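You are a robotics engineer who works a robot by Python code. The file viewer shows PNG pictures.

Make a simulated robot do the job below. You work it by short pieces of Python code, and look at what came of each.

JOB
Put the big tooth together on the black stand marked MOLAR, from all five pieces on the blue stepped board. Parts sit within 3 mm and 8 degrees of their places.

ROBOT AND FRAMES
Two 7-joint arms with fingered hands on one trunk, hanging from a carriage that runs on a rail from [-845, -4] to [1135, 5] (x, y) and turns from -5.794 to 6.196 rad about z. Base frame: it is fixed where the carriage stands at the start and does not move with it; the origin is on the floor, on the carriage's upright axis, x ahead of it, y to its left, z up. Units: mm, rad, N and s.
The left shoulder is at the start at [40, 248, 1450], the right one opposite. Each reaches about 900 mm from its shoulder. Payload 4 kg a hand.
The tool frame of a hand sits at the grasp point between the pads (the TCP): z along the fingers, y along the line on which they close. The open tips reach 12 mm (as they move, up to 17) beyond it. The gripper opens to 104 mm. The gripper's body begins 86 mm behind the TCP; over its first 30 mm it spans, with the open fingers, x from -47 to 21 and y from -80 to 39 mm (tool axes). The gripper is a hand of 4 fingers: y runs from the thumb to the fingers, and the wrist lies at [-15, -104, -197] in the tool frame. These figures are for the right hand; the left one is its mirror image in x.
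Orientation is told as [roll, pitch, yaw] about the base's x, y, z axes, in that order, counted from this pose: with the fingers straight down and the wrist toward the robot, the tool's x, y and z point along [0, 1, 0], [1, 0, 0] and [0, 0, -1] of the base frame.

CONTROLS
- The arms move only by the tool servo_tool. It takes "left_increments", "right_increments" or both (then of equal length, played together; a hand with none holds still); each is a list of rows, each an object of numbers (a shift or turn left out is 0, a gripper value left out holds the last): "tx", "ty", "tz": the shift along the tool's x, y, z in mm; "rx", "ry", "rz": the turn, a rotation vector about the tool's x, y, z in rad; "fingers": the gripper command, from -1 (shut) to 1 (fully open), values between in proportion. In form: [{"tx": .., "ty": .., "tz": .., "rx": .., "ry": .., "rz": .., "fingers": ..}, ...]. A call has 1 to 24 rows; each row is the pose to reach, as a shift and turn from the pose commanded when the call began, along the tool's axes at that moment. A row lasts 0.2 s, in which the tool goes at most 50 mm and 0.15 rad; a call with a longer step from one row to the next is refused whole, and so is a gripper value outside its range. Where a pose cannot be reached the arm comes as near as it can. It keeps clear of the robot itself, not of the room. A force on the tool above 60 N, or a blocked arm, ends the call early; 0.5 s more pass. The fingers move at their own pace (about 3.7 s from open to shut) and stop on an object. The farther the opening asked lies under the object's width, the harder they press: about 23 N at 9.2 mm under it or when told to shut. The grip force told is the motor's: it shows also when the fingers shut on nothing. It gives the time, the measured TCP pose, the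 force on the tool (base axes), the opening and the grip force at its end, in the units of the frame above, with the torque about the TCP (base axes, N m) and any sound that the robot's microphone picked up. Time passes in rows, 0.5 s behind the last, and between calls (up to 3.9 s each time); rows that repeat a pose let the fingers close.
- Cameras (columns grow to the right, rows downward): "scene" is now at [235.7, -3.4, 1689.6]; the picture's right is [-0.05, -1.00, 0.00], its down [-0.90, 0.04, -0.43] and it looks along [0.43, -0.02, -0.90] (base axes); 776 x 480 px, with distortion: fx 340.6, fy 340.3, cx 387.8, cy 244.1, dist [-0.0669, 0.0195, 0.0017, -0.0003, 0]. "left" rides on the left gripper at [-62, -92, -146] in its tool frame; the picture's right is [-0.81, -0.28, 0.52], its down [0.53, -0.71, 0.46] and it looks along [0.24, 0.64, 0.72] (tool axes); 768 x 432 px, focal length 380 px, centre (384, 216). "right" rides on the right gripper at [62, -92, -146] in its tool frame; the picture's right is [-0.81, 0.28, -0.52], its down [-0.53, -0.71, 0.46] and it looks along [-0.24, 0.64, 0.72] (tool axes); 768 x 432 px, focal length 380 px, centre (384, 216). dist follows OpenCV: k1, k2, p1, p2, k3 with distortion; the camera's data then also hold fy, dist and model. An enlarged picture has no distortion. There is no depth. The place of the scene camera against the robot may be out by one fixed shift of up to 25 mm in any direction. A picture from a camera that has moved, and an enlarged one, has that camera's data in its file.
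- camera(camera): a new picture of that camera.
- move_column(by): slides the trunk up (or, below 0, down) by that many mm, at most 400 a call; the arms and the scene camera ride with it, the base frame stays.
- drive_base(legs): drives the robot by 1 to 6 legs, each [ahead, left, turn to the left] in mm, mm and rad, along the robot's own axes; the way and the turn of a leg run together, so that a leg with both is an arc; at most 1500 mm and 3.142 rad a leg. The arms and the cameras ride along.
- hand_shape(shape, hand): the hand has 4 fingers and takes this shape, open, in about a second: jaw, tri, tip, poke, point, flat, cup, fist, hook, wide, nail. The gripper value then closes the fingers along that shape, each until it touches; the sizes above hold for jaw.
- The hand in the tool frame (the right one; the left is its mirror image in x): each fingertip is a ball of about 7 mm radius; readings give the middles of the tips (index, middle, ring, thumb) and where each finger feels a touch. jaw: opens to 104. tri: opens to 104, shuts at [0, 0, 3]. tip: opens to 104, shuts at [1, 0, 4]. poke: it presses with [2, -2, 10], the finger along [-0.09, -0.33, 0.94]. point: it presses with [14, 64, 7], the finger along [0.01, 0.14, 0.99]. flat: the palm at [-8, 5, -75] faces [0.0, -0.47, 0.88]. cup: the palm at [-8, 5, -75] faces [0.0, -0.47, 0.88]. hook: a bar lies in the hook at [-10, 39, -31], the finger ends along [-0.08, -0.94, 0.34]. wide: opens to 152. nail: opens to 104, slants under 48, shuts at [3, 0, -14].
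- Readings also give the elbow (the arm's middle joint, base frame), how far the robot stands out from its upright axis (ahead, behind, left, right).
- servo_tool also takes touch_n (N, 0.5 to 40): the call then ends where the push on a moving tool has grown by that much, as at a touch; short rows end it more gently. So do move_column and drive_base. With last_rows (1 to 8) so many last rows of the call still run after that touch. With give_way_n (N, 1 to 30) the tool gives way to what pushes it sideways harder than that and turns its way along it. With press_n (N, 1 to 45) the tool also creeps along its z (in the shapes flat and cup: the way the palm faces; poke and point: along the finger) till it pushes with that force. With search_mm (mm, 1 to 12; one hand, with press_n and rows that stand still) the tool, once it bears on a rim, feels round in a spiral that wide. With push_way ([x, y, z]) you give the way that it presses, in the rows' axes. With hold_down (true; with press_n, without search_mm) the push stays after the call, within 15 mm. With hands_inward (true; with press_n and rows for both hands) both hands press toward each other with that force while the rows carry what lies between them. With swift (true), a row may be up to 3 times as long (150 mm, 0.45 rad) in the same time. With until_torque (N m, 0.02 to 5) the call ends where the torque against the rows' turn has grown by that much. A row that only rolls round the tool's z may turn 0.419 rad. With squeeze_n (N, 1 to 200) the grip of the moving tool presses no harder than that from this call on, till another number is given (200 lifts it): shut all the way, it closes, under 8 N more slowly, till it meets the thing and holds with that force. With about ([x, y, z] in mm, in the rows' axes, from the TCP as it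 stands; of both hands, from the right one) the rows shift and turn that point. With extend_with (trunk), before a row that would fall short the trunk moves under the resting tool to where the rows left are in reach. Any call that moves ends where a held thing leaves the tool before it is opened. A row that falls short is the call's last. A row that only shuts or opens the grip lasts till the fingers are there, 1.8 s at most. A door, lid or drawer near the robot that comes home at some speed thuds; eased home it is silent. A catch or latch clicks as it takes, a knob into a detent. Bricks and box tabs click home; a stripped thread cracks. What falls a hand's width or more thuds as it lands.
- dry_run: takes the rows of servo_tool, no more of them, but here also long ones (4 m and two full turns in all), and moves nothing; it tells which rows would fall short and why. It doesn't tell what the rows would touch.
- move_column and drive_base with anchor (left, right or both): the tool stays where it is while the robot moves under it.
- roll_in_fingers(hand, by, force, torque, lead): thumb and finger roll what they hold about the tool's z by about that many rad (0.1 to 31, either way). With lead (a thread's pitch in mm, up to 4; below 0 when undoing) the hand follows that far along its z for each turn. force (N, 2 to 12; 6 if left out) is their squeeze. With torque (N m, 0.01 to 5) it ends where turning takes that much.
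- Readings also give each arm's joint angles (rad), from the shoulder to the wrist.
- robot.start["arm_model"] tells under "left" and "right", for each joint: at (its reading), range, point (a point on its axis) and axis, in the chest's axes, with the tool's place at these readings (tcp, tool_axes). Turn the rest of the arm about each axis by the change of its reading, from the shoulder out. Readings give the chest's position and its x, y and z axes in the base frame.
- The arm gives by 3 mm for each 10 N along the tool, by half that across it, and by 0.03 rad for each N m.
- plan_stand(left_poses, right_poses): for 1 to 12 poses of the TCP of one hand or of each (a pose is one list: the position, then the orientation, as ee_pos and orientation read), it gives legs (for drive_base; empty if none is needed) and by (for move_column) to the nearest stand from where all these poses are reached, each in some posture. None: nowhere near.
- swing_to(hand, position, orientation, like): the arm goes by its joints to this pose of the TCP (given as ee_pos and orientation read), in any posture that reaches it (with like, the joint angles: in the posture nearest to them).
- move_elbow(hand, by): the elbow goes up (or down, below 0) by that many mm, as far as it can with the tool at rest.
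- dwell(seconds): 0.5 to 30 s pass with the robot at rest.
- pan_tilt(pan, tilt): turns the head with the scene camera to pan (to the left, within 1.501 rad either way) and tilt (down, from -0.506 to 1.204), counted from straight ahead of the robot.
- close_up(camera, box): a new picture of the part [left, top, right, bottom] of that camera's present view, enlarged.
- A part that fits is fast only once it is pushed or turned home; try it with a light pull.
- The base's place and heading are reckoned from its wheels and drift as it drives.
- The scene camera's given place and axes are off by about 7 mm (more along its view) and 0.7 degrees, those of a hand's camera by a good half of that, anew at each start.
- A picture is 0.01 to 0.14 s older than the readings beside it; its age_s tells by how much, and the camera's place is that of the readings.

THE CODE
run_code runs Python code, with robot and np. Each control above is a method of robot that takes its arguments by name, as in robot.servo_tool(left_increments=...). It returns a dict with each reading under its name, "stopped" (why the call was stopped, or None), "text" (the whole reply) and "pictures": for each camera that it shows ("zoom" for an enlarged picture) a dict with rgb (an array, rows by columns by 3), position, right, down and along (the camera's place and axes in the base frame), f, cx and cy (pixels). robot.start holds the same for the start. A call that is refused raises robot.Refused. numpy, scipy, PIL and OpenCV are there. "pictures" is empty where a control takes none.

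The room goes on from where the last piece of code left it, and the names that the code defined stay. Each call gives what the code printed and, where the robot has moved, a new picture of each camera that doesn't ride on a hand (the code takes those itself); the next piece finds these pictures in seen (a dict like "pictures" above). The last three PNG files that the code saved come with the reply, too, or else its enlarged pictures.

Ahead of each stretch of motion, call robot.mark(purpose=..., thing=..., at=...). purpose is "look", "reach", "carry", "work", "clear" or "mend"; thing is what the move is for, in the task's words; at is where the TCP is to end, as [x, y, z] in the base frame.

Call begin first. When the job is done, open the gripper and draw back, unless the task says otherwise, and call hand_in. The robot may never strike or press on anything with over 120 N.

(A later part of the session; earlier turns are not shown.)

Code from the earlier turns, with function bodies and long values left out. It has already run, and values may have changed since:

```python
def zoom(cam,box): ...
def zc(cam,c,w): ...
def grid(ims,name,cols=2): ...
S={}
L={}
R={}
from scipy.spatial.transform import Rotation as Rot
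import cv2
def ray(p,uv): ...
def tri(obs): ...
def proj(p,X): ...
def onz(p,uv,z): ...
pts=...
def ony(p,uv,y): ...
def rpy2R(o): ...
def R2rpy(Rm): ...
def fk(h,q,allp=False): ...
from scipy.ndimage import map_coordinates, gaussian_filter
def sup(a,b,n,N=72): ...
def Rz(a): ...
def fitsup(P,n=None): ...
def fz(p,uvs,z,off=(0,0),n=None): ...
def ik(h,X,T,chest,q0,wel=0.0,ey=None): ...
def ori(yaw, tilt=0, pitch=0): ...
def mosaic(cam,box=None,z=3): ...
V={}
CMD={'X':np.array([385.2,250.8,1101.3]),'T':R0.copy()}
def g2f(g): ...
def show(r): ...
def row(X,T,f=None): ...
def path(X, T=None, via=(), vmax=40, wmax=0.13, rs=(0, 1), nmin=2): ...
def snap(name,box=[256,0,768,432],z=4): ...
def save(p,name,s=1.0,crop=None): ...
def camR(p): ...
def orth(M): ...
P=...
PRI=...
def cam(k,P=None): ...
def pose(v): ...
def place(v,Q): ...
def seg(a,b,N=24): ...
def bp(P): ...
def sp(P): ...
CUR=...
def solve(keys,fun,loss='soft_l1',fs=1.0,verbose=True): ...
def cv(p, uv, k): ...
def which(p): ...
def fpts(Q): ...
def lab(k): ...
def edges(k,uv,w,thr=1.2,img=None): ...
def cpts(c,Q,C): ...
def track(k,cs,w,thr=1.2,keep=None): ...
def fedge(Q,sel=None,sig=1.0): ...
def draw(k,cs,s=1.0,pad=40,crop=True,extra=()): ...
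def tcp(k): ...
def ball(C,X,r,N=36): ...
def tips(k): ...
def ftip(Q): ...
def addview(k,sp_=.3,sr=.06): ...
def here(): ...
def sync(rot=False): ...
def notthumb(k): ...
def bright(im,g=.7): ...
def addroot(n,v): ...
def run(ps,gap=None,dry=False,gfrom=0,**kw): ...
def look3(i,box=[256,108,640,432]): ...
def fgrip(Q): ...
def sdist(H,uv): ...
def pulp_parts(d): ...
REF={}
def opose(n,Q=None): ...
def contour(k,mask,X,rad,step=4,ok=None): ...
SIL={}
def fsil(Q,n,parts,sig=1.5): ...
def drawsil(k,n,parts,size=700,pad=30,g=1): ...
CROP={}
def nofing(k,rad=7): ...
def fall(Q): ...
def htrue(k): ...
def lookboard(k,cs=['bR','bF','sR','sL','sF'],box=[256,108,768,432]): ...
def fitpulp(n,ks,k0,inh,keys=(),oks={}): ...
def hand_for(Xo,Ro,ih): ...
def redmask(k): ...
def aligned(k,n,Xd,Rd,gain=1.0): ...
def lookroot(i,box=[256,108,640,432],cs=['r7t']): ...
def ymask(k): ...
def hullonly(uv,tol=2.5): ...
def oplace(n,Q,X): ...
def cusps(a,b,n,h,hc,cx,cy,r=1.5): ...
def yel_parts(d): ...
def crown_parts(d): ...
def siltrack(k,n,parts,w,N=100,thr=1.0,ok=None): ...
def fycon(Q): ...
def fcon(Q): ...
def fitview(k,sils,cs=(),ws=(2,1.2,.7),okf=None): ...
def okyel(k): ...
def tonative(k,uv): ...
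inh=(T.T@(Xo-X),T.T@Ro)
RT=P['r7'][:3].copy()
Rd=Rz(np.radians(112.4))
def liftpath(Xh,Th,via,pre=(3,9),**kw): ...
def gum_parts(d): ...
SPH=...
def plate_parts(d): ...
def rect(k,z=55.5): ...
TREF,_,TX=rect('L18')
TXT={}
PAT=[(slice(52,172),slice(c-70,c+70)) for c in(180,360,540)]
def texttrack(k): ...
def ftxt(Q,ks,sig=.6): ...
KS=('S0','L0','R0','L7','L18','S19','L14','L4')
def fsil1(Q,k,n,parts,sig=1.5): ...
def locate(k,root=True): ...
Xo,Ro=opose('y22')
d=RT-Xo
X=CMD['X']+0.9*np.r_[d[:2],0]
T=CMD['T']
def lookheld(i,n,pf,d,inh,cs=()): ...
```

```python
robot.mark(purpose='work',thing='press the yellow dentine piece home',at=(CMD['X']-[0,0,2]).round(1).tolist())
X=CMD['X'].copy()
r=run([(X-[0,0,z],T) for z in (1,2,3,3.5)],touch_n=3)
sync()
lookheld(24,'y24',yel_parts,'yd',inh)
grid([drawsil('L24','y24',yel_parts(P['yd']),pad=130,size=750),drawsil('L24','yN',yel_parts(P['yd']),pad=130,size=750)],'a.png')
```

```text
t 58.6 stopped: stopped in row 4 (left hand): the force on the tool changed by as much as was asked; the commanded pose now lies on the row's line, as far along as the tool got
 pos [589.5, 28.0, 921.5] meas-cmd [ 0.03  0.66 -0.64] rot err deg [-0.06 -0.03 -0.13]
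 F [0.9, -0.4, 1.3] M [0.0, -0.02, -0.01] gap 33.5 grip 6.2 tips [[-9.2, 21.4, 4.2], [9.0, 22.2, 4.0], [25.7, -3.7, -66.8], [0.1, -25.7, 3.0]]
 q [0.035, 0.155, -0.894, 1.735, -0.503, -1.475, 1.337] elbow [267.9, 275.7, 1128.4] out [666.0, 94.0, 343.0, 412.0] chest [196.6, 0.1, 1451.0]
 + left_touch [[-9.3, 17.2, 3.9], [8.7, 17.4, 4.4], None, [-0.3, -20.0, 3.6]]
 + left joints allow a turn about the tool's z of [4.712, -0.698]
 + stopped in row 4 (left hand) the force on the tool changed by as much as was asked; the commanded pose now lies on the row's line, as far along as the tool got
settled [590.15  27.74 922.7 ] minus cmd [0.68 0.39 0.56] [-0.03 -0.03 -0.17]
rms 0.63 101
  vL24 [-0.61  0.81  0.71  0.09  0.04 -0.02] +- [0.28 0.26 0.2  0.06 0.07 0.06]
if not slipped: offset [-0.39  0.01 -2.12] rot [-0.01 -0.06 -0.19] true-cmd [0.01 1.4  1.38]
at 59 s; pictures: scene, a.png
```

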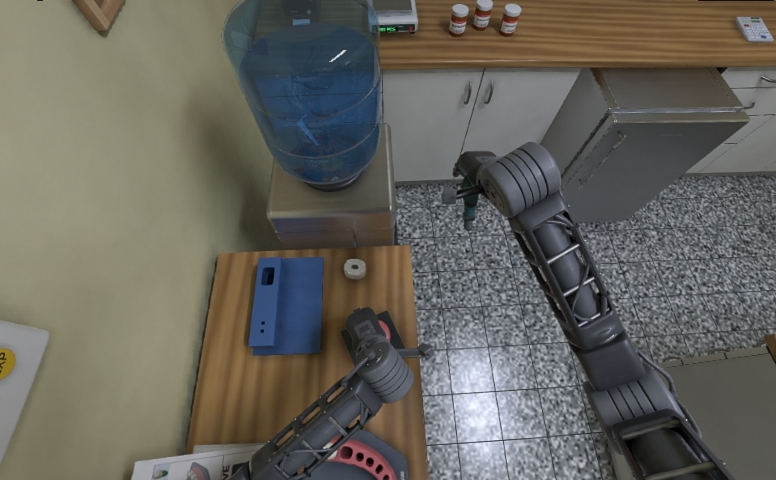

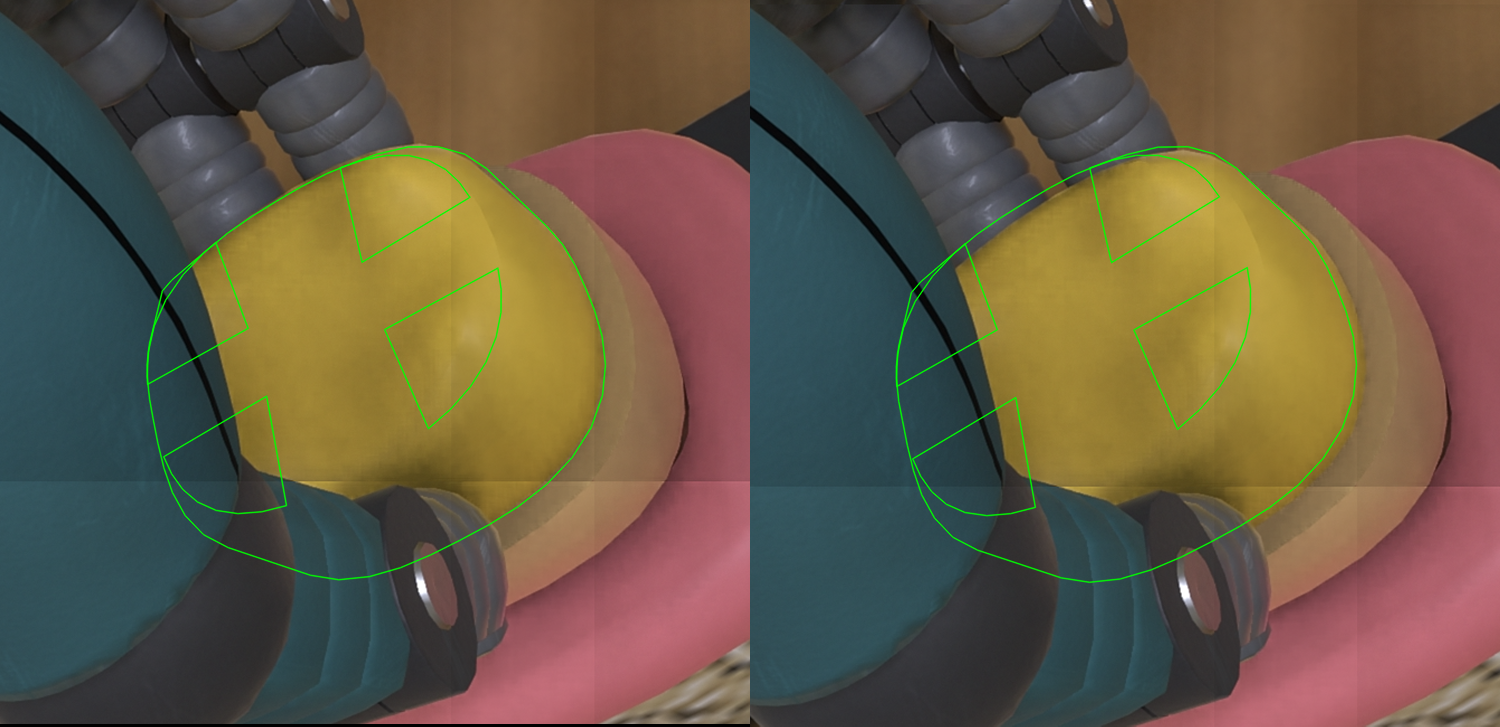

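```python
print('cooler seam',tri([(cam('L0'),(619/.75,57/.75)),(cam('L18'),(143/.55,20/.55)),(cam('R0'),cv(R['cool'],(373,608-432),'R0'))]))
OFF=np.array([0.2,1.0,1.2])
X=CMD['X'].copy();T=CMD['T']
robot.mark(purpose='clear',thing='yellow dentine piece',at=(X+[0,0,32]).round(1).tolist())
r=run([(X+[0,0,z],T) for z in (0.3,0.8,2,9,20,32)],gap=70)
snap('L25',[256,108,768,432],4);addview('L25',1.5,.12);locate('L25',root=False)
Xc,Rc=opose('c0');Tg=np.stack([Rc[:,0],-Rc[:,1],-Rc[:,2]],1)
Xg=Xc+[0,0,19]-Tg@[-0.4,-1.0,3.6];print(Xg)
ps=path(Xg-OFF,Tg,via=[CMD['X']+[60,10,20],Xg+[0,0,125],Xg+[0,0,70]],vmax=36)
run(ps,dry=True);print(np.array([p[0] for p in ps]).round())
REF['y25']=Rd;P['y25']=np.r_[RT,0,0,0];PRI['y25']=(P['y25'].copy(),np.array([2,2,2,1,1,3.]))
for w in(1.5,1,.6):
    siltrack('L25','y25',yel_parts(P['yd']),w,ok=nofing('L25'))
    solve(['y25'],lambda Q:fsil(Q,'y25',yel_parts(Q['yd'])),loss='cauchy',verbose=w<1)
print(Rd.T@(P['y25'][:3]-RT))
grid([drawsil('L25','y25',yel_parts(P['yd']),pad=130,size=750),draw('L25',['r7t'],750,pad=100)],'a.png')
```

```text
cooler seam (array([871.45,  70.52, 890.92]), array([1.46, 0.4 , 1.62]))
t 61.0 stopped: None
 pos [589.4, 27.5, 955.2] meas-cmd [-0.07  0.16  1.06] rot err deg [-0.06 -0.03 -0.13]
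 F [-0.4, 0.1, 0.4] M [0.02, 0.03, 0.01] gap 70.1 grip 0.1 tips [[-8.9, 41.5, 3.7], [8.6, 42.4, 4.0], [24.7, -7.7, -55.2], [0.1, -42.7, 3.2]]
 q [0.035, 0.154, -0.883, 1.826, -0.497, -1.552, 1.283] elbow [268.4, 276.3, 1129.3] out [666.0, 94.0, 344.0, 412.0] chest [196.5, 0.1, 1451.0]
 + left joints allow a turn about the tool's z of [4.887, -0.698]
rms 0.56 89
  vL25 [-0.19  1.13  1.45  0.1   0.02 -0.03] +- [0.32 0.33 0.23 0.07 0.07 0.07]
[780.15  70.3  843.32]
10 every row is in reach
left fingertips at the last pose, as now bent (base frame): [[820.0, 56.0, 838.0], [822.0, 74.0, 838.0], [775.0, 95.0, 896.0], [737.0, 74.0, 838.0]]
[[602.  30. 958.]
 [628.  35. 962.]
 [661.  42. 963.]
 [694.  49. 960.]
 [725.  57. 952.]
 [753.  64. 935.]
 [772.  68. 908.]
 [779.  69. 876.]
 [780.  69. 853.]
 [780.  69. 842.]]
rms 0.43 94
  y25 [587.77  27.54 908.57  -1.31  -0.33   1.49] +- [0.1  0.14 0.2  0.63 0.63 0.43]
[-0.27  0.84 -0.97]
at 61 s; pictures: scene, a.png
```

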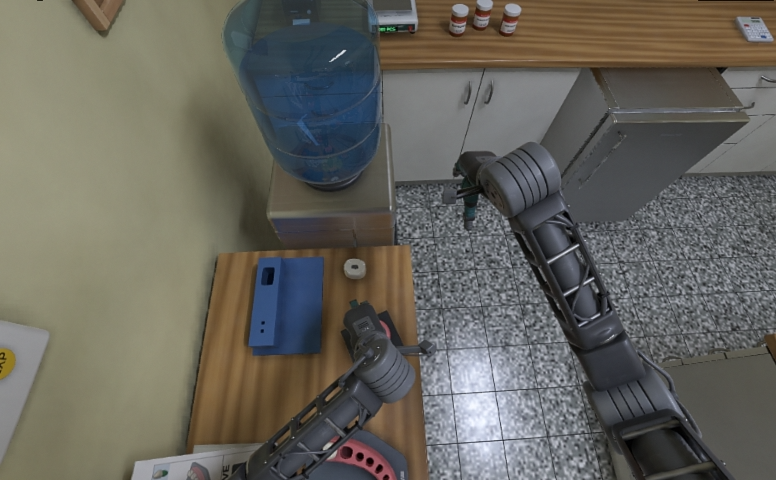

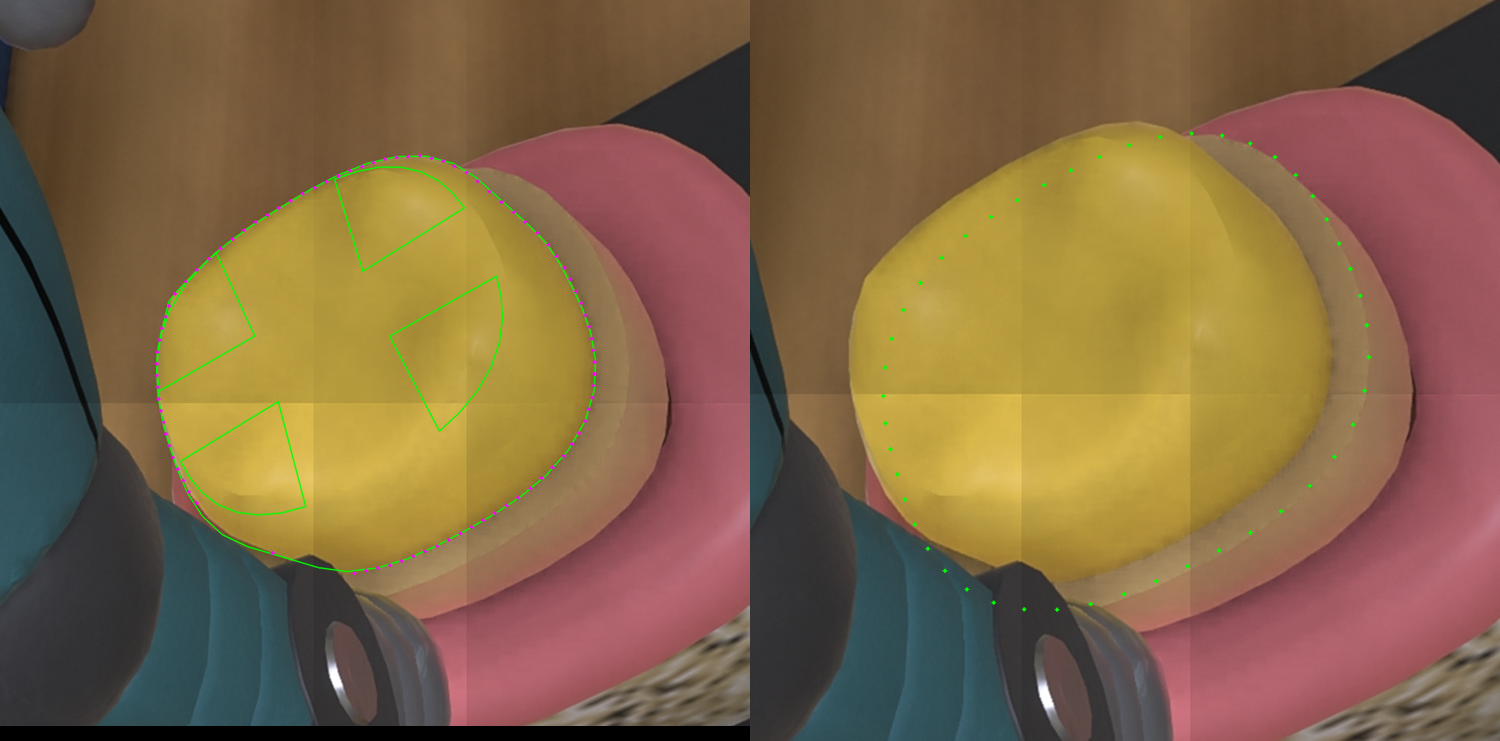

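```python
robot.mark(purpose='reach',thing='white crown piece',at=Xg.round(1).tolist())
ps=path(Xg-OFF,Tg,via=[CMD['X']+[60,10,20],Xg+[0,0,130],Xg+[0,0,85]],vmax=30)
r=run(ps)
sync()
snap('L26',[256,108,640,432],4);addview('L26',1.5,.1)
fitview('L26',[('c0',crown_parts,'cd')],ws=(3,2,1,.6),okf=okyel)
X,T=htrue('L26');print(X,X-Xg)
print('tips in crown frame',(X+np.array(r['left_fingertips'])[[0,1,3]]@T.T-Xc)@Rc)
V['S26']=zc('scene',(372,341),100);P['vS26']=P['vS19'].copy();PRI['vS26']=(P['vS19'].copy(),np.array([.5,.5,.3,.02,.02,.02]));locate('S26')
for w in(1.5,1,.6):
    siltrack('S26','y25',yel_parts(P['yd']),w)
    solve(['y25'],lambda Q:fsil(Q,'y25',yel_parts(Q['yd'])),loss='cauchy',verbose=w<1)
print(Rd.T@(P['y25'][:3]-RT))
grid([drawsil('L26','c0',crown_parts(P['cd']),pad=160,size=750),drawsil('S26','y25',yel_parts(P['yd']),pad=70,size=750)],'a.png')
```

```text
t 63.8 stopped: None
 pos [780.1, 69.9, 843.2] meas-cmd [0.15 0.6  1.08] rot err deg [ 0.05  0.06 -0.05]
 F [-0.2, 0.3, 0.1] M [0.0, -0.03, -0.07] gap 70.1 grip 0.0 tips [[-8.9, 41.5, 3.7], [8.6, 42.4, 4.0], [24.7, -7.7, -55.2], [0.1, -42.7, 3.2]]
 q [0.473, 0.152, -0.857, 1.011, 0.014, -0.738, 0.773] elbow [408.0, 272.9, 1172.7] out [666.0, 94.0, 357.0, 412.0] chest [196.5, -0.0, 1451.6]
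 + left joints allow a turn about the tool's z of [0.698, -1.047]
settled [779.22  70.   843.73] minus cmd [-0.73  0.71  1.61] [ 0.18  0.1  -0.05]
rms 0.51 58
  vL26 [ 0.29  0.43 -0.81  0.04  0.01 -0.01] +- [0.33 0.3  0.29 0.1  0.1  0.1 ]
[779.5   70.5  842.93] [-0.65  0.2  -0.39]
tips in crown frame [[ -8.4  -41.81  18.39]
 [  9.1  -42.73  18.15]
 [  0.69  42.37  19.11]]
rms 0.5 193
  vS26 [-1.22  0.18  0.26  0.02  0.   -0.08] +- [0.26 0.25 0.28 0.02 0.02 0.02]
rms 0.47 182
  y25 [587.59  27.33 908.98  -1.43  -0.25   1.77] +- [0.08 0.09 0.14 0.47 0.52 0.36]
[-0.41  1.09 -0.56]
at 64 s; pictures: scene, a.png
```

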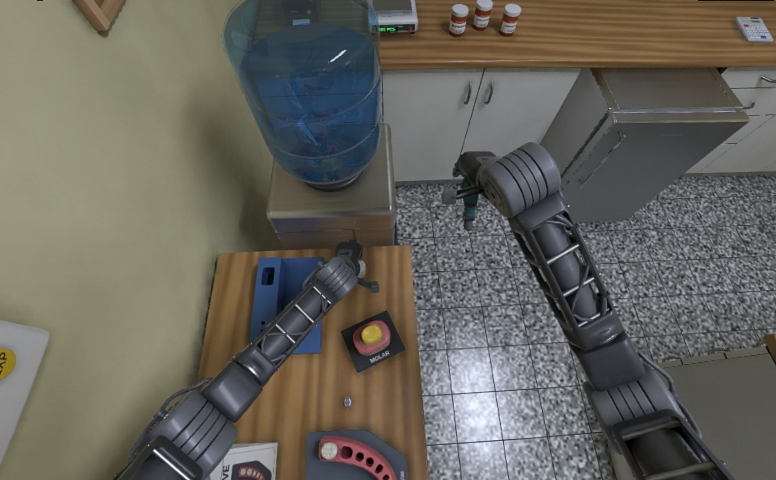

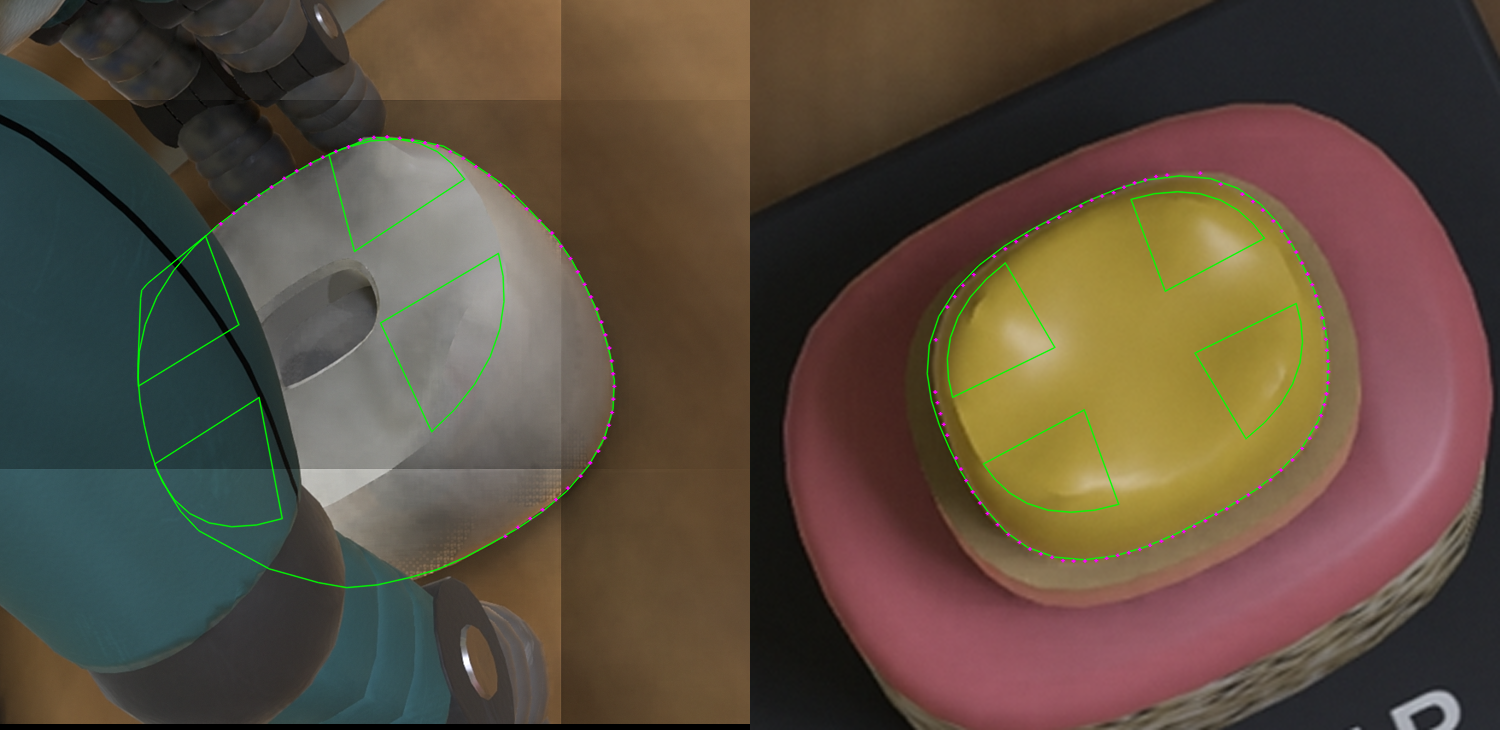

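```python
r=run([(CMD['X']+[0.6,0,0],Tg)]*7,gap=0,squeeze_n=7)
sync()
snap('L27',[256,0,768,432],4);addview('L27',.9,.1)
grid([drawsil('L27','c0',crown_parts(P['cd']),pad=160,size=750),draw('L27',['c0h'],800,crop=False)],'a.png')
```

```text
t 66.5 stopped: None
 pos [780.0, 70.0, 843.3] meas-cmd [-0.55  0.7   1.18] rot err deg [0.05 0.12 0.01]
 F [0.6, 0.1, -0.6] M [-0.02, 0.01, 0.03] gap 45.4 grip 7.4 tips [[-9.3, 28.5, 4.1], [9.4, 29.3, 4.3], [25.3, -5.2, -65.2], [0.5, -33.4, 3.2]]
 q [0.473, 0.152, -0.857, 1.011, 0.012, -0.74, 0.773] elbow [408.0, 272.9, 1172.7] out [666.0, 94.0, 357.0, 412.0] chest [196.5, 0.1, 1451.6]
 + left_mean force [-0.1, -0.35, 0.28]
 + left_touch [[-8.8, 23.7, 3.6], [9.4, 24.4, 4.3], None, [0.0, -26.3, 3.2]]
 + left joints allow a turn about the tool's z of [0.698, -1.047]
settled [779.16  70.2  843.79] minus cmd [-1.39  0.9   1.67] [0.21 0.14 0.02]
at 67 s; pictures: scene, a.png
```

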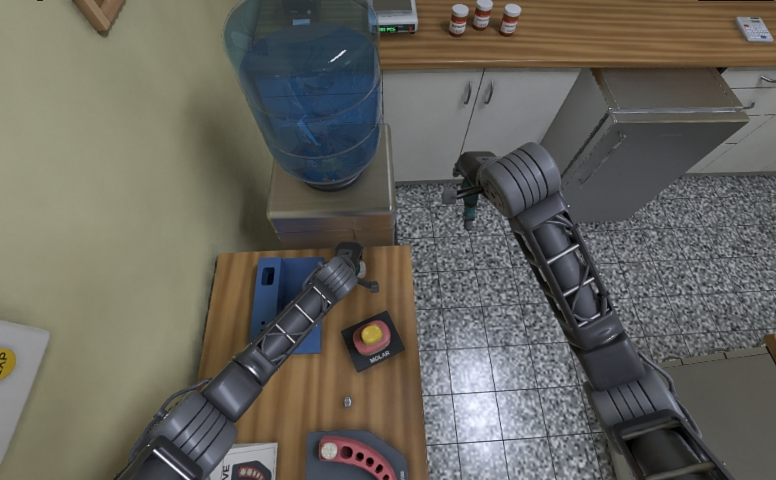

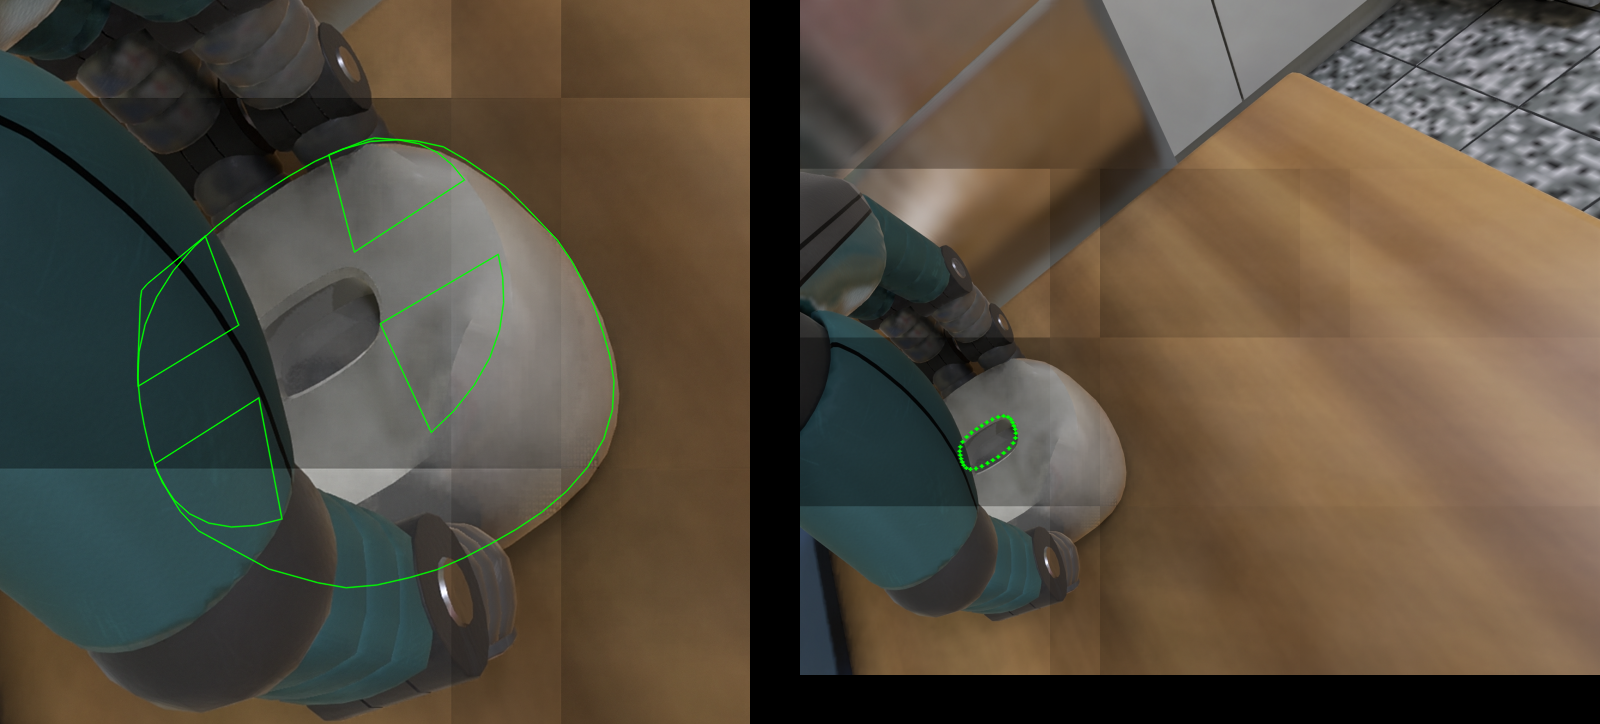

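```python
drawsil('L27','c0',crown_parts(P['cd']),pad=160,size=750);a,s=CROP['L27']
THUMB=tonative('L27',np.array([(0,50),(100,105),(215,235),(265,345),(296,475),(358,503),(430,512),(480,525),(510,555),(520,640),(300,720),(0,720)])/s+a)
P['vL27']=P['vL26'].copy()
def addcrown(n,X,Rm):
    REF[n]=Rm.copy();P[n]=np.r_[X,0,0,0];CUR[n+'h']=lambda Q:oplace(n,Q,sup(*Q['ch'][:3],32)+[0,0,Q['ch'][3]])
def fitcrown(n,ks,ws=(1.5,1,.6)):
    for w in ws:
        for k in ks:
            ok=okyel(k) if k[0]=='L' else (lambda uv:np.ones(len(uv),bool))
            siltrack(k,n,crown_parts(P['cd']),w,ok=ok)
            if w<1.2: track(k,[n+'h'],w*7,keep=lambda c,uv:ok(uv))
        solve([n],lambda Q:fsil(Q,n,crown_parts(Q['cd']))+fedge(Q,lambda k,c:c==n+'h'),loss='cauchy',verbose=w==ws[-1])
addcrown('c27',Xc+Rc[:,1]*1.2,Rc);PRI['c27']=(P['c27'].copy(),np.array([3,3,.02,.02,.02,4]))
fitcrown('c27',['L27'])
X,T=htrue('L27');Xo,Ro=opose('c27');inh=(T.T@(Xo-X),T.T@Ro);print(inh)
YT=RT+Rd@[-0.3,0.8,0];Rdc=Rz(np.radians(113.4))
Xh,Th=hand_for(YT+[0,0,30],Rdc,inh);Xh=Xh-OFF-[0,.4,0];print(Xh,np.degrees(R2rpy(Th)))
robot.mark(purpose='carry',thing='white crown piece onto the yellow dentine',at=(Xh-[0,0,30]).round(1).tolist())
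ps=liftpath(Xh,Th,[CMD['X']+[0,0,125],Xh+[15,5,40]],vmax=32,rs=(0.05,0.95))
run(ps,dry=True);print(np.array([p[0] for p in ps]).round())
r=run(ps)
sync()
lookheld(28,'c28',crown_parts,'cd',inh)
grid([drawsil('L27','c27',crown_parts(P['cd']),pad=100,size=700),drawsil('L28','c28',crown_parts(P['cd']),pad=100,size=700)],'a.png')
save(drawsil('L28','gum',gum_parts(P['gd'])+plate_parts(P['pd']),size=900),'b.png')
```

```text
rms 0.52 81
  c27 [777.51  70.34 820.72   0.    -0.     0.94] +- [0.03 0.04 0.02 0.02 0.02 0.37]
(array([-0.65, -1.82, 22.28]), array([[ 1.  , -0.02,  0.  ],
       [-0.02, -1.  , -0.  ],
       [ 0.  ,  0.  , -1.  ]]))
[589.15  27.37 960.62] [ 0.23  0.17 22.46]
13 every row is in reach
left fingertips at the last pose, as now bent (base frame): [[619.0, 31.0, 956.0], [612.0, 47.0, 956.0], [575.0, 49.0, 1025.0], [558.0, 15.0, 957.0]]
[[781.  69. 845.]
 [781.  69. 851.]
 [780.  69. 863.]
 [775.  68. 885.]
 [762.  65. 911.]
 [743.  61. 932.]
 [720.  57. 950.]
 [695.  51. 963.]
 [668.  45. 972.]
 [640.  39. 976.]
 [612.  33. 975.]
 [595.  29. 968.]
 [589.  27. 961.]]
t 69.5 stopped: None
 pos [588.1, 28.4, 959.7] meas-cmd [-1.05  1.03 -0.92] rot err deg [-0.09 -0.23 -0.06]
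 F [-0.5, -0.6, -0.9] M [0.02, 0.03, 0.02] gap 45.9 grip 7.1 tips [[-9.3, 28.5, 4.1], [9.4, 29.3, 4.3], [25.2, -4.8, -65.6], [0.5, -33.4, 3.2]]
 q [0.082, 0.202, -0.937, 1.85, -0.442, -1.578, 1.309] elbow [281.2, 287.9, 1128.8] out [666.0, 94.0, 358.0, 412.0] chest [196.8, 1.2, 1450.2]
 + left_touch [[-8.2, 23.5, 3.8], [9.3, 23.8, 4.1], None, [-1.1, -27.4, 3.4]]
 + left joints allow a turn about the tool's z of [4.712, -0.873]
settled [587.29  28.21 960.85] minus cmd [-1.86  0.84  0.23] [-0.04 -0.13 -0.04]
rms 0.53 101
  vL28 [ 0.18  1.02  0.45  0.1   0.   -0.02] +- [0.32 0.33 0.23 0.07 0.06 0.06]
if not slipped: offset [ 1.06  2.2  29.64] rot [-0.14 -0.01  0.94] true-cmd [-1.66  2.1   0.85]
at 70 s; pictures: scene, a.png, b.png
```

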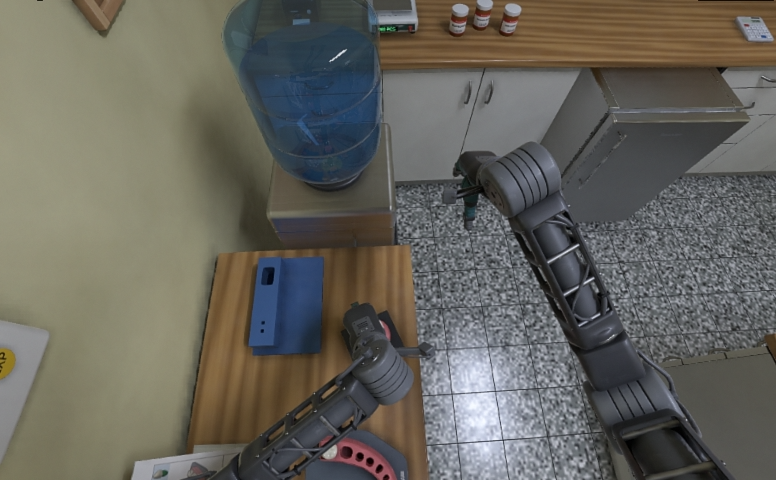

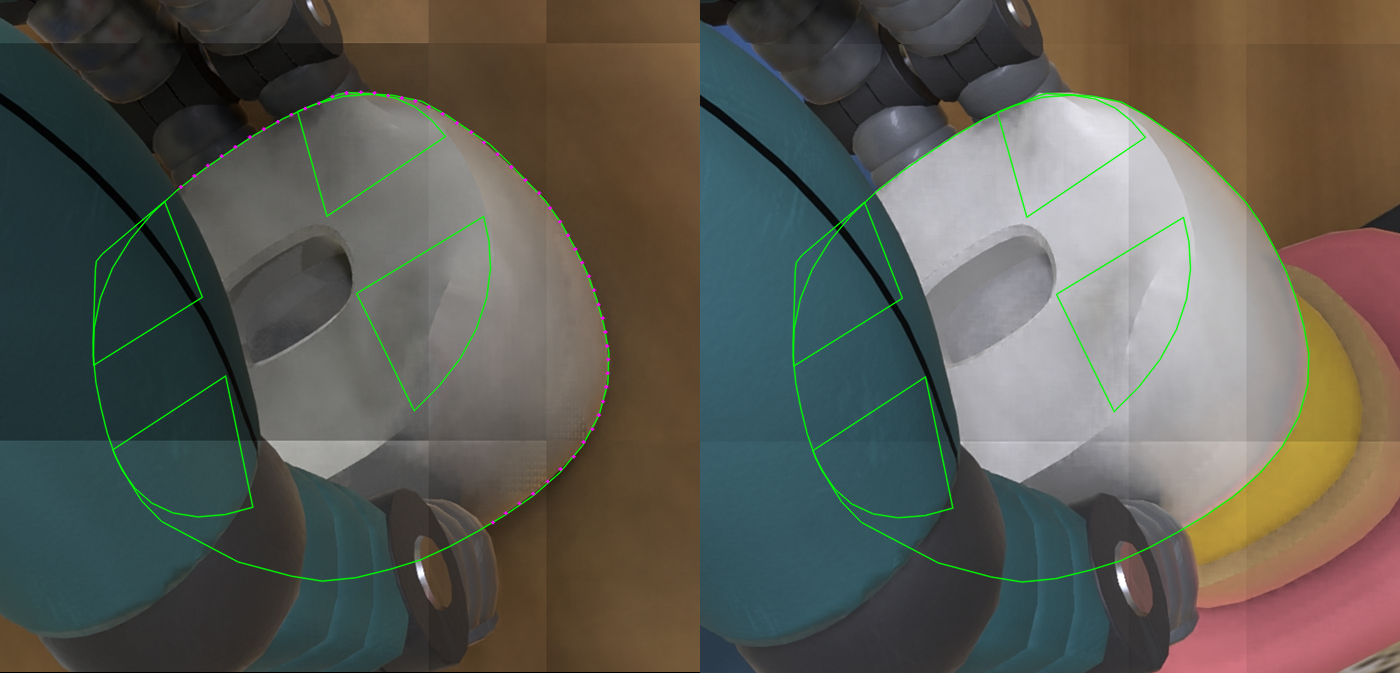

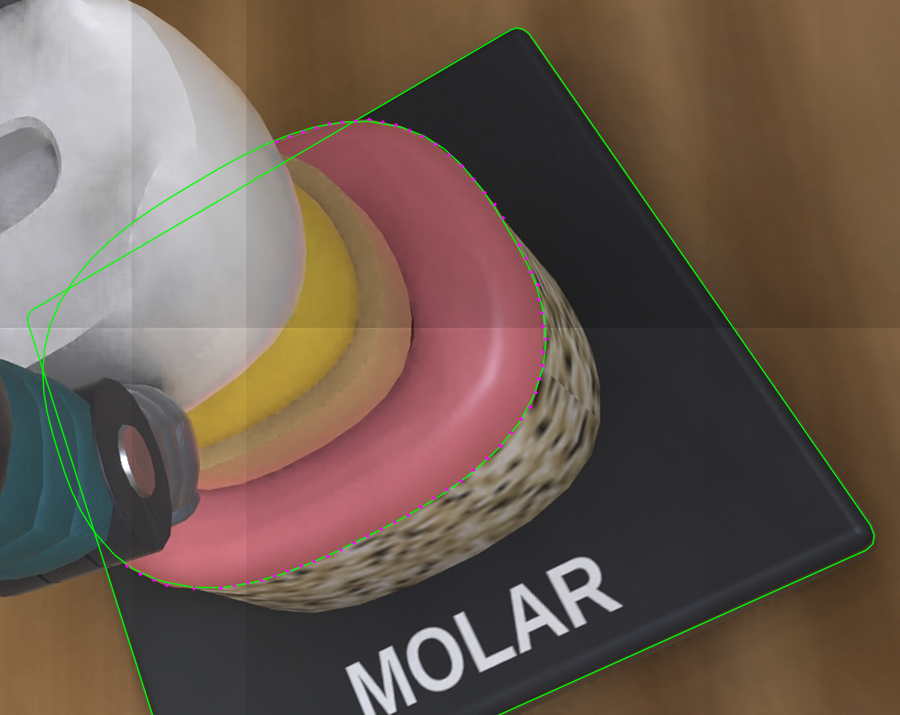

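```python
Xo,Ro=opose('c28');d=RT+Rd@[-0.2,0.6,0]-Xo;X=CMD['X']+0.85*np.r_[d[:2],0];T=CMD['T']
r=run([(X-[0,0,z],T) for z in (2,5,8,11,14,18,22,25.5,28,30,31.5,33,34)],touch_n=4)
sync()
lookheld(29,'c29',crown_parts,'cd',inh)
addcrown('cN',RT,Rd)
grid([drawsil('L29','c29',crown_parts(P['cd']),pad=130,size=750),drawsil('L29','cN',crown_parts(P['cd']),pad=130,size=750)],'a.png')
```

```text
t 72.6 stopped: stopped in row 13 (left hand): the force on the tool changed by as much as was asked; the commanded pose now lies on the row's line, as far along as the tool got
 pos [590.5, 26.2, 930.0] meas-cmd [-0.32 -0.7  -0.16] rot err deg [-0.09 -0.23 -0.06]
 F [0.3, -0.2, 1.8] M [0.0, 0.02, -0.01] gap 46.0 grip 6.4 tips [[-9.3, 28.5, 4.1], [9.4, 29.3, 4.3], [25.2, -4.8, -65.6], [-2.0, -33.2, 3.0]]
 q [0.077, 0.194, -0.937, 1.763, -0.452, -1.503, 1.344] elbow [284.5, 284.6, 1129.4] out [666.0, 94.0, 355.0, 412.0] chest [196.9, 1.2, 1450.1]
 + left_touch [[-9.4, 24.0, 3.3], [8.8, 23.6, 4.4], None, [0.0, -27.0, 3.5]]
 + left joints allow a turn about the tool's z of [4.712, -0.698]
 + stopped in row 13 (left hand) the force on the tool changed by as much as was asked; the commanded pose now lies on the row's line, as far along as the tool got
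settled [590.31  26.83 930.26] minus cmd [-0.5  -0.08  0.1 ] [ 0.01  0.02 -0.04]
rms 0.56 94
  vL29 [-0.27  1.25  1.28  0.06 -0.03 -0.04] +- [0.29 0.28 0.2  0.07 0.07 0.06]
if not slipped: offset [-1.14  0.26 -0.16] rot [-0.03 -0.05  0.92] true-cmd [-0.65  1.27  1.5 ]
at 73 s; pictures: scene, a.png
```

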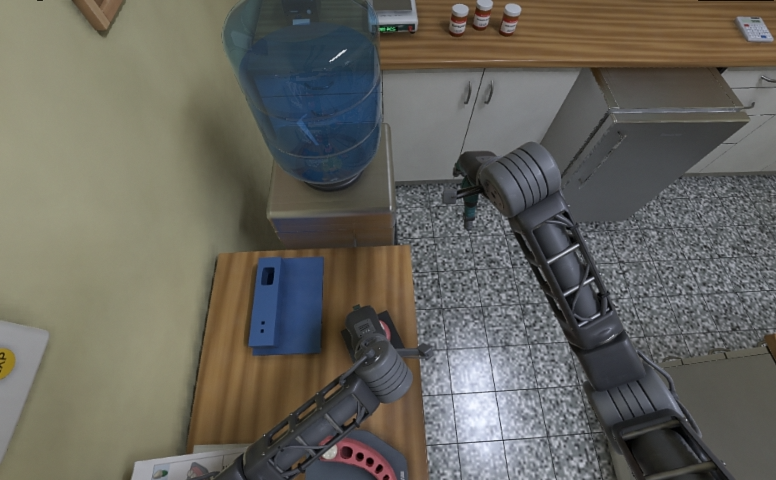

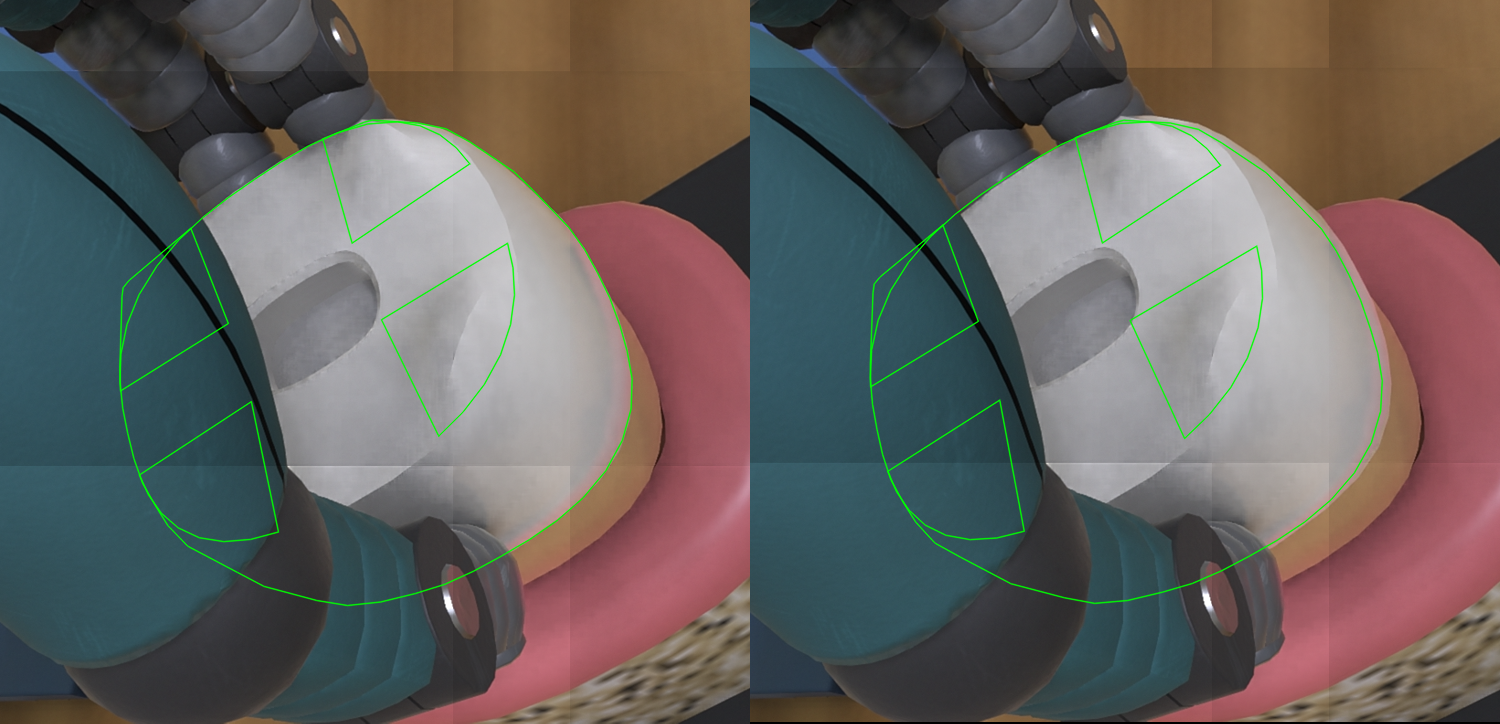

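```python
X=CMD['X']+Rd@[0.8,0,0];T=CMD['T']
robot.mark(purpose='clear',thing='white crown piece',at=(X+[0,0,44]).round(1).tolist())
r=run([(X+[0,0,z],T) for z in (0.3,0.5,1,3,12,28,44)],gap=72,gfrom=1)
snap('L30',[256,108,768,432],4);addview('L30',1.5,.12);locate('L30',root=False)
addcrown('c30',RT,Rdc);PRI['c30']=(P['c30'].copy(),np.array([2,2,1,.7,.7,3]))
TH_closed=THUMB.copy();THUMB=np.concatenate([THUMB[:5],THUMB[5:]+np.float32([8,22])])
fitcrown('c30',['L30']);print(Rd.T@(P['c30'][:3]-RT))
V['Sf']=S['fill'];V['Lf']=L['fill'];P['vLf']=P['vL0']
def fill_parts(d):
    a0,b0,h0,a1,b1,h1,h2,h3,d3,n=d
    return [np.concatenate([sup(a0-.7,b0-.7,n,32),sup(a0,b0,n,32)+[0,0,.8],sup(a0,b0,n,32)+[0,0,h0]]),np.concatenate([sup(a0,b0,n,32)+[0,0,h0],sup(a1,b1,n,32)+[0,0,h1],sup(a1,b1,n,32)+[0,0,h2],sup(a1-d3,b1-d3,n,32)+[0,0,h3]])]
print('top',tri([(cam('Sf'),(391,228)),(cam('Lf'),(1160-776,207)),(cam('S19'),(687/.9,720.5/.9))]))
c=proj(cam('S19'),[446,89,838]).astype(int)
grid([drawsil('L30','c30',crown_parts(P['cd']),pad=100,size=700),cv2.resize(bright(V['Lf']['rgb'][100:360,230:520],.6),None,fx=2.5,fy=2.5,interpolation=cv2.INTER_CUBIC),cv2.resize(bright(V['L1']['rgb'][980:1260,1830:2048],.6),None,fx=2.5,fy=2.5,interpolation=cv2.INTER_CUBIC),cv2.resize(bright(V['Sf']['rgb'][150:320,310:480],.6),None,fx=4,fy=4,interpolation=cv2.INTER_CUBIC)],'a.png')
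```

```text
t 75.2 stopped: None
 pos [591.3, 29.4, 974.4] meas-cmd [0.79 1.76 0.24] rot err deg [-0.09 -0.23 -0.06]
 F [-0.2, 0.3, -0.1] M [-0.01, 0.02, -0.02] gap 73.3 grip 0.1 tips [[-8.3, 43.2, 4.5], [9.2, 43.9, 4.2], [25.1, -7.3, -54.9], [0.3, -43.5, 3.2]]
 q [0.082, 0.194, -0.916, 1.885, -0.442, -1.604, 1.272] elbow [284.6, 286.2, 1130.5] out [666.0, 94.0, 357.0, 412.0] chest [196.9, 1.2, 1450.2]
 + left joints allow a turn about the tool's z of [4.887, -0.698]
rms 0.51 93
  vL30 [-0.73  0.31  1.07  0.06  0.06 -0.  ] +- [0.36 0.36 0.27 0.07 0.07 0.07]
rms 0.64 112
  c30 [587.85  26.59 910.29   0.22   0.62   0.12] +- [0.09 0.09 0.21 0.19 0.18 0.35]
[-1.19  1.13  0.75]
top (array([449.38,  89.02, 837.03]), array([0.11, 0.38, 0.29]))
at 75 s; pictures: scene, a.png
```

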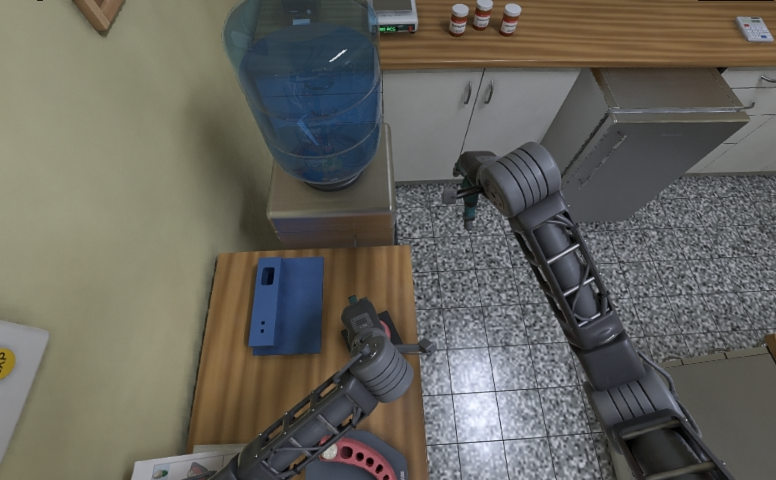

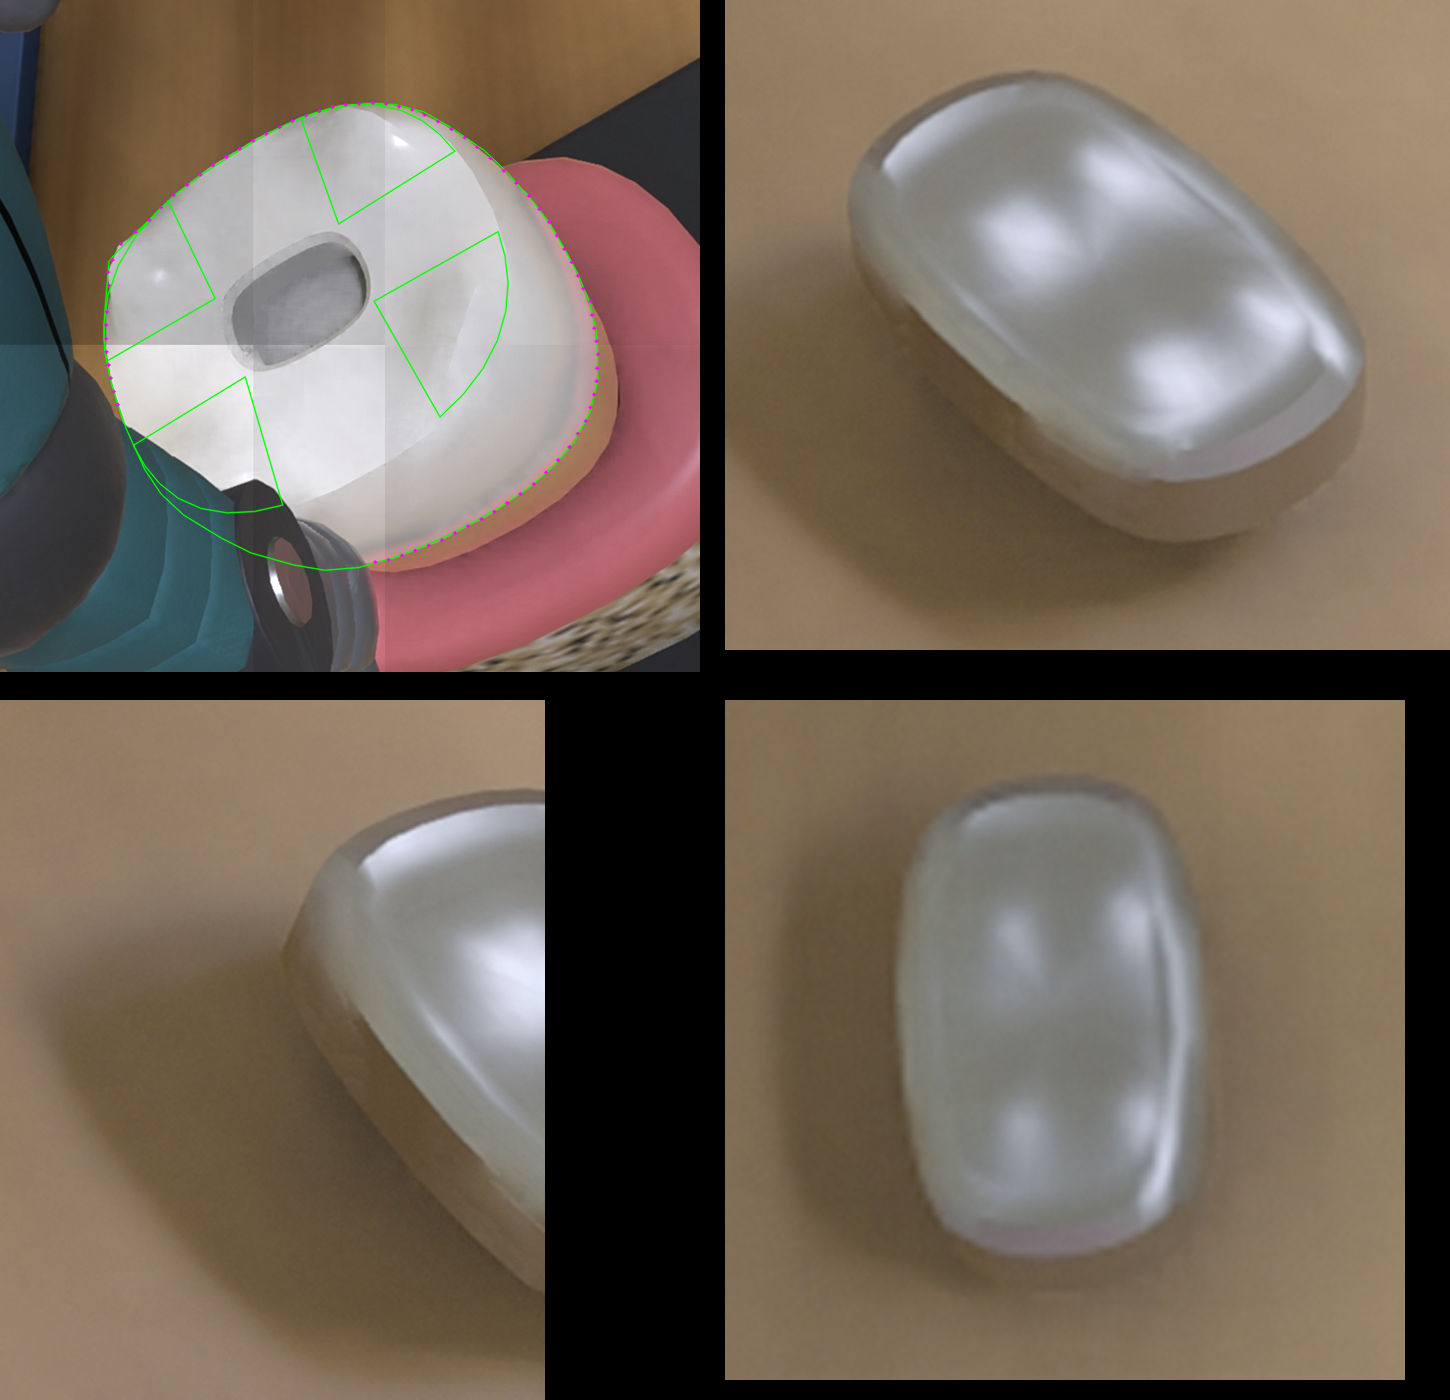

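```python
def fill_parts(d):
    a,b,n,h0,h1,h2,d2=d
    return [np.concatenate([sup(a,b,n,32)+[0,0,h0],sup(a,b,n,32)+[0,0,h1],sup(a-d2,b-d2,n,32)+[0,0,h2]]),np.concatenate([sup(8.1,4.7,3,32),sup(8.8,5.4,3,32)+[0,0,.8],sup(8.8,5.4,3,32)+[0,0,h0]])]
P['fd']=np.array([12,7.5,3,7,14,16,1.5]);PRI['fd']=(P['fd'].copy(),np.array([1,1,.2,2,2,1,1]))
REF['f0']=Rz(np.radians(5.5));P['f0']=np.array([449.4,89,820.7,0,0,0]);PRI['f0']=(P['f0'].copy(),np.array([3,3,.05,.02,.02,5]))
for w in(1.2,.7,.5):
    for k in('Sf','Lf','L1','S19'): siltrack(k,'f0',fill_parts(P['fd']),w,N=60,thr=.5)
    solve(['f0','fd'],lambda Q:fsil(Q,'f0',fill_parts(Q['fd'])),loss='cauchy',verbose=w<.6)
grid([drawsil(k,'f0',fill_parts(P['fd']),size=500,g=.7) for k in('Sf','Lf','L1','S19')],'a.png')
Xf,Rf=opose('f0');Tg=np.stack([-Rf[:,0],Rf[:,1],-Rf[:,2]],1);print(np.degrees(R2rpy(Tg)))
Xg=Xf+[0,0,12]-Tg@[-0.3,-0.4,3.6];Xh=Xg+[0,0,32]
ps=path(Xh-OFF,Tg,via=[CMD['X']+[-60,25,15],Xh+[0,0,105]],vmax=32,wmax=.142,rs=(0,.97))
run(ps+[(Xg,Tg)],dry=True);print(np.array([np.r_[X,X+T@[-62,-92,-146]] for X,T in ps]).round())
```

```text
rms 0.59 176
  f0 [449.2   89.38 820.73  -0.    -0.     1.06] +- [0.06 0.03 0.05 0.02 0.02 0.51]
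  fd [11.72  7.23  3.2   8.13 14.54 16.    1.5 ] +- [0.08 0.07 0.11 0.29 0.27 1.   1.  ]
[-0.    0.   96.56]
14 every row is in reach
left fingertips at the last pose, as now bent (base frame): [[453.0, 134.0, 831.0], [435.0, 132.0, 831.0], [424.0, 81.0, 890.0], [454.0, 47.0, 832.0]]
[[ 580.   32.  976.  520.  -61. 1123.]
 [ 559.   41.  979.  508.  -58. 1125.]
 [ 540.   49.  978.  503.  -55. 1124.]
 [ 525.   56.  976.  502.  -53. 1122.]
 [ 512.   61.  973.  504.  -49. 1119.]
 [ 501.   66.  968.  507.  -44. 1114.]
 [ 490.   71.  961.  510.  -38. 1107.]
 [ 479.   76.  953.  514.  -30. 1099.]
 [ 469.   80.  942.  517.  -20. 1087.]
 [ 459.   84.  924.  520.   -8. 1070.]
 [ 451.   88.  897.  522.    2. 1043.]
 [ 449.   89.  877.  521.    4. 1023.]
 [ 449.   89.  867.  521.    4. 1013.]]
at 75 s; pictures: scene, a.png
```

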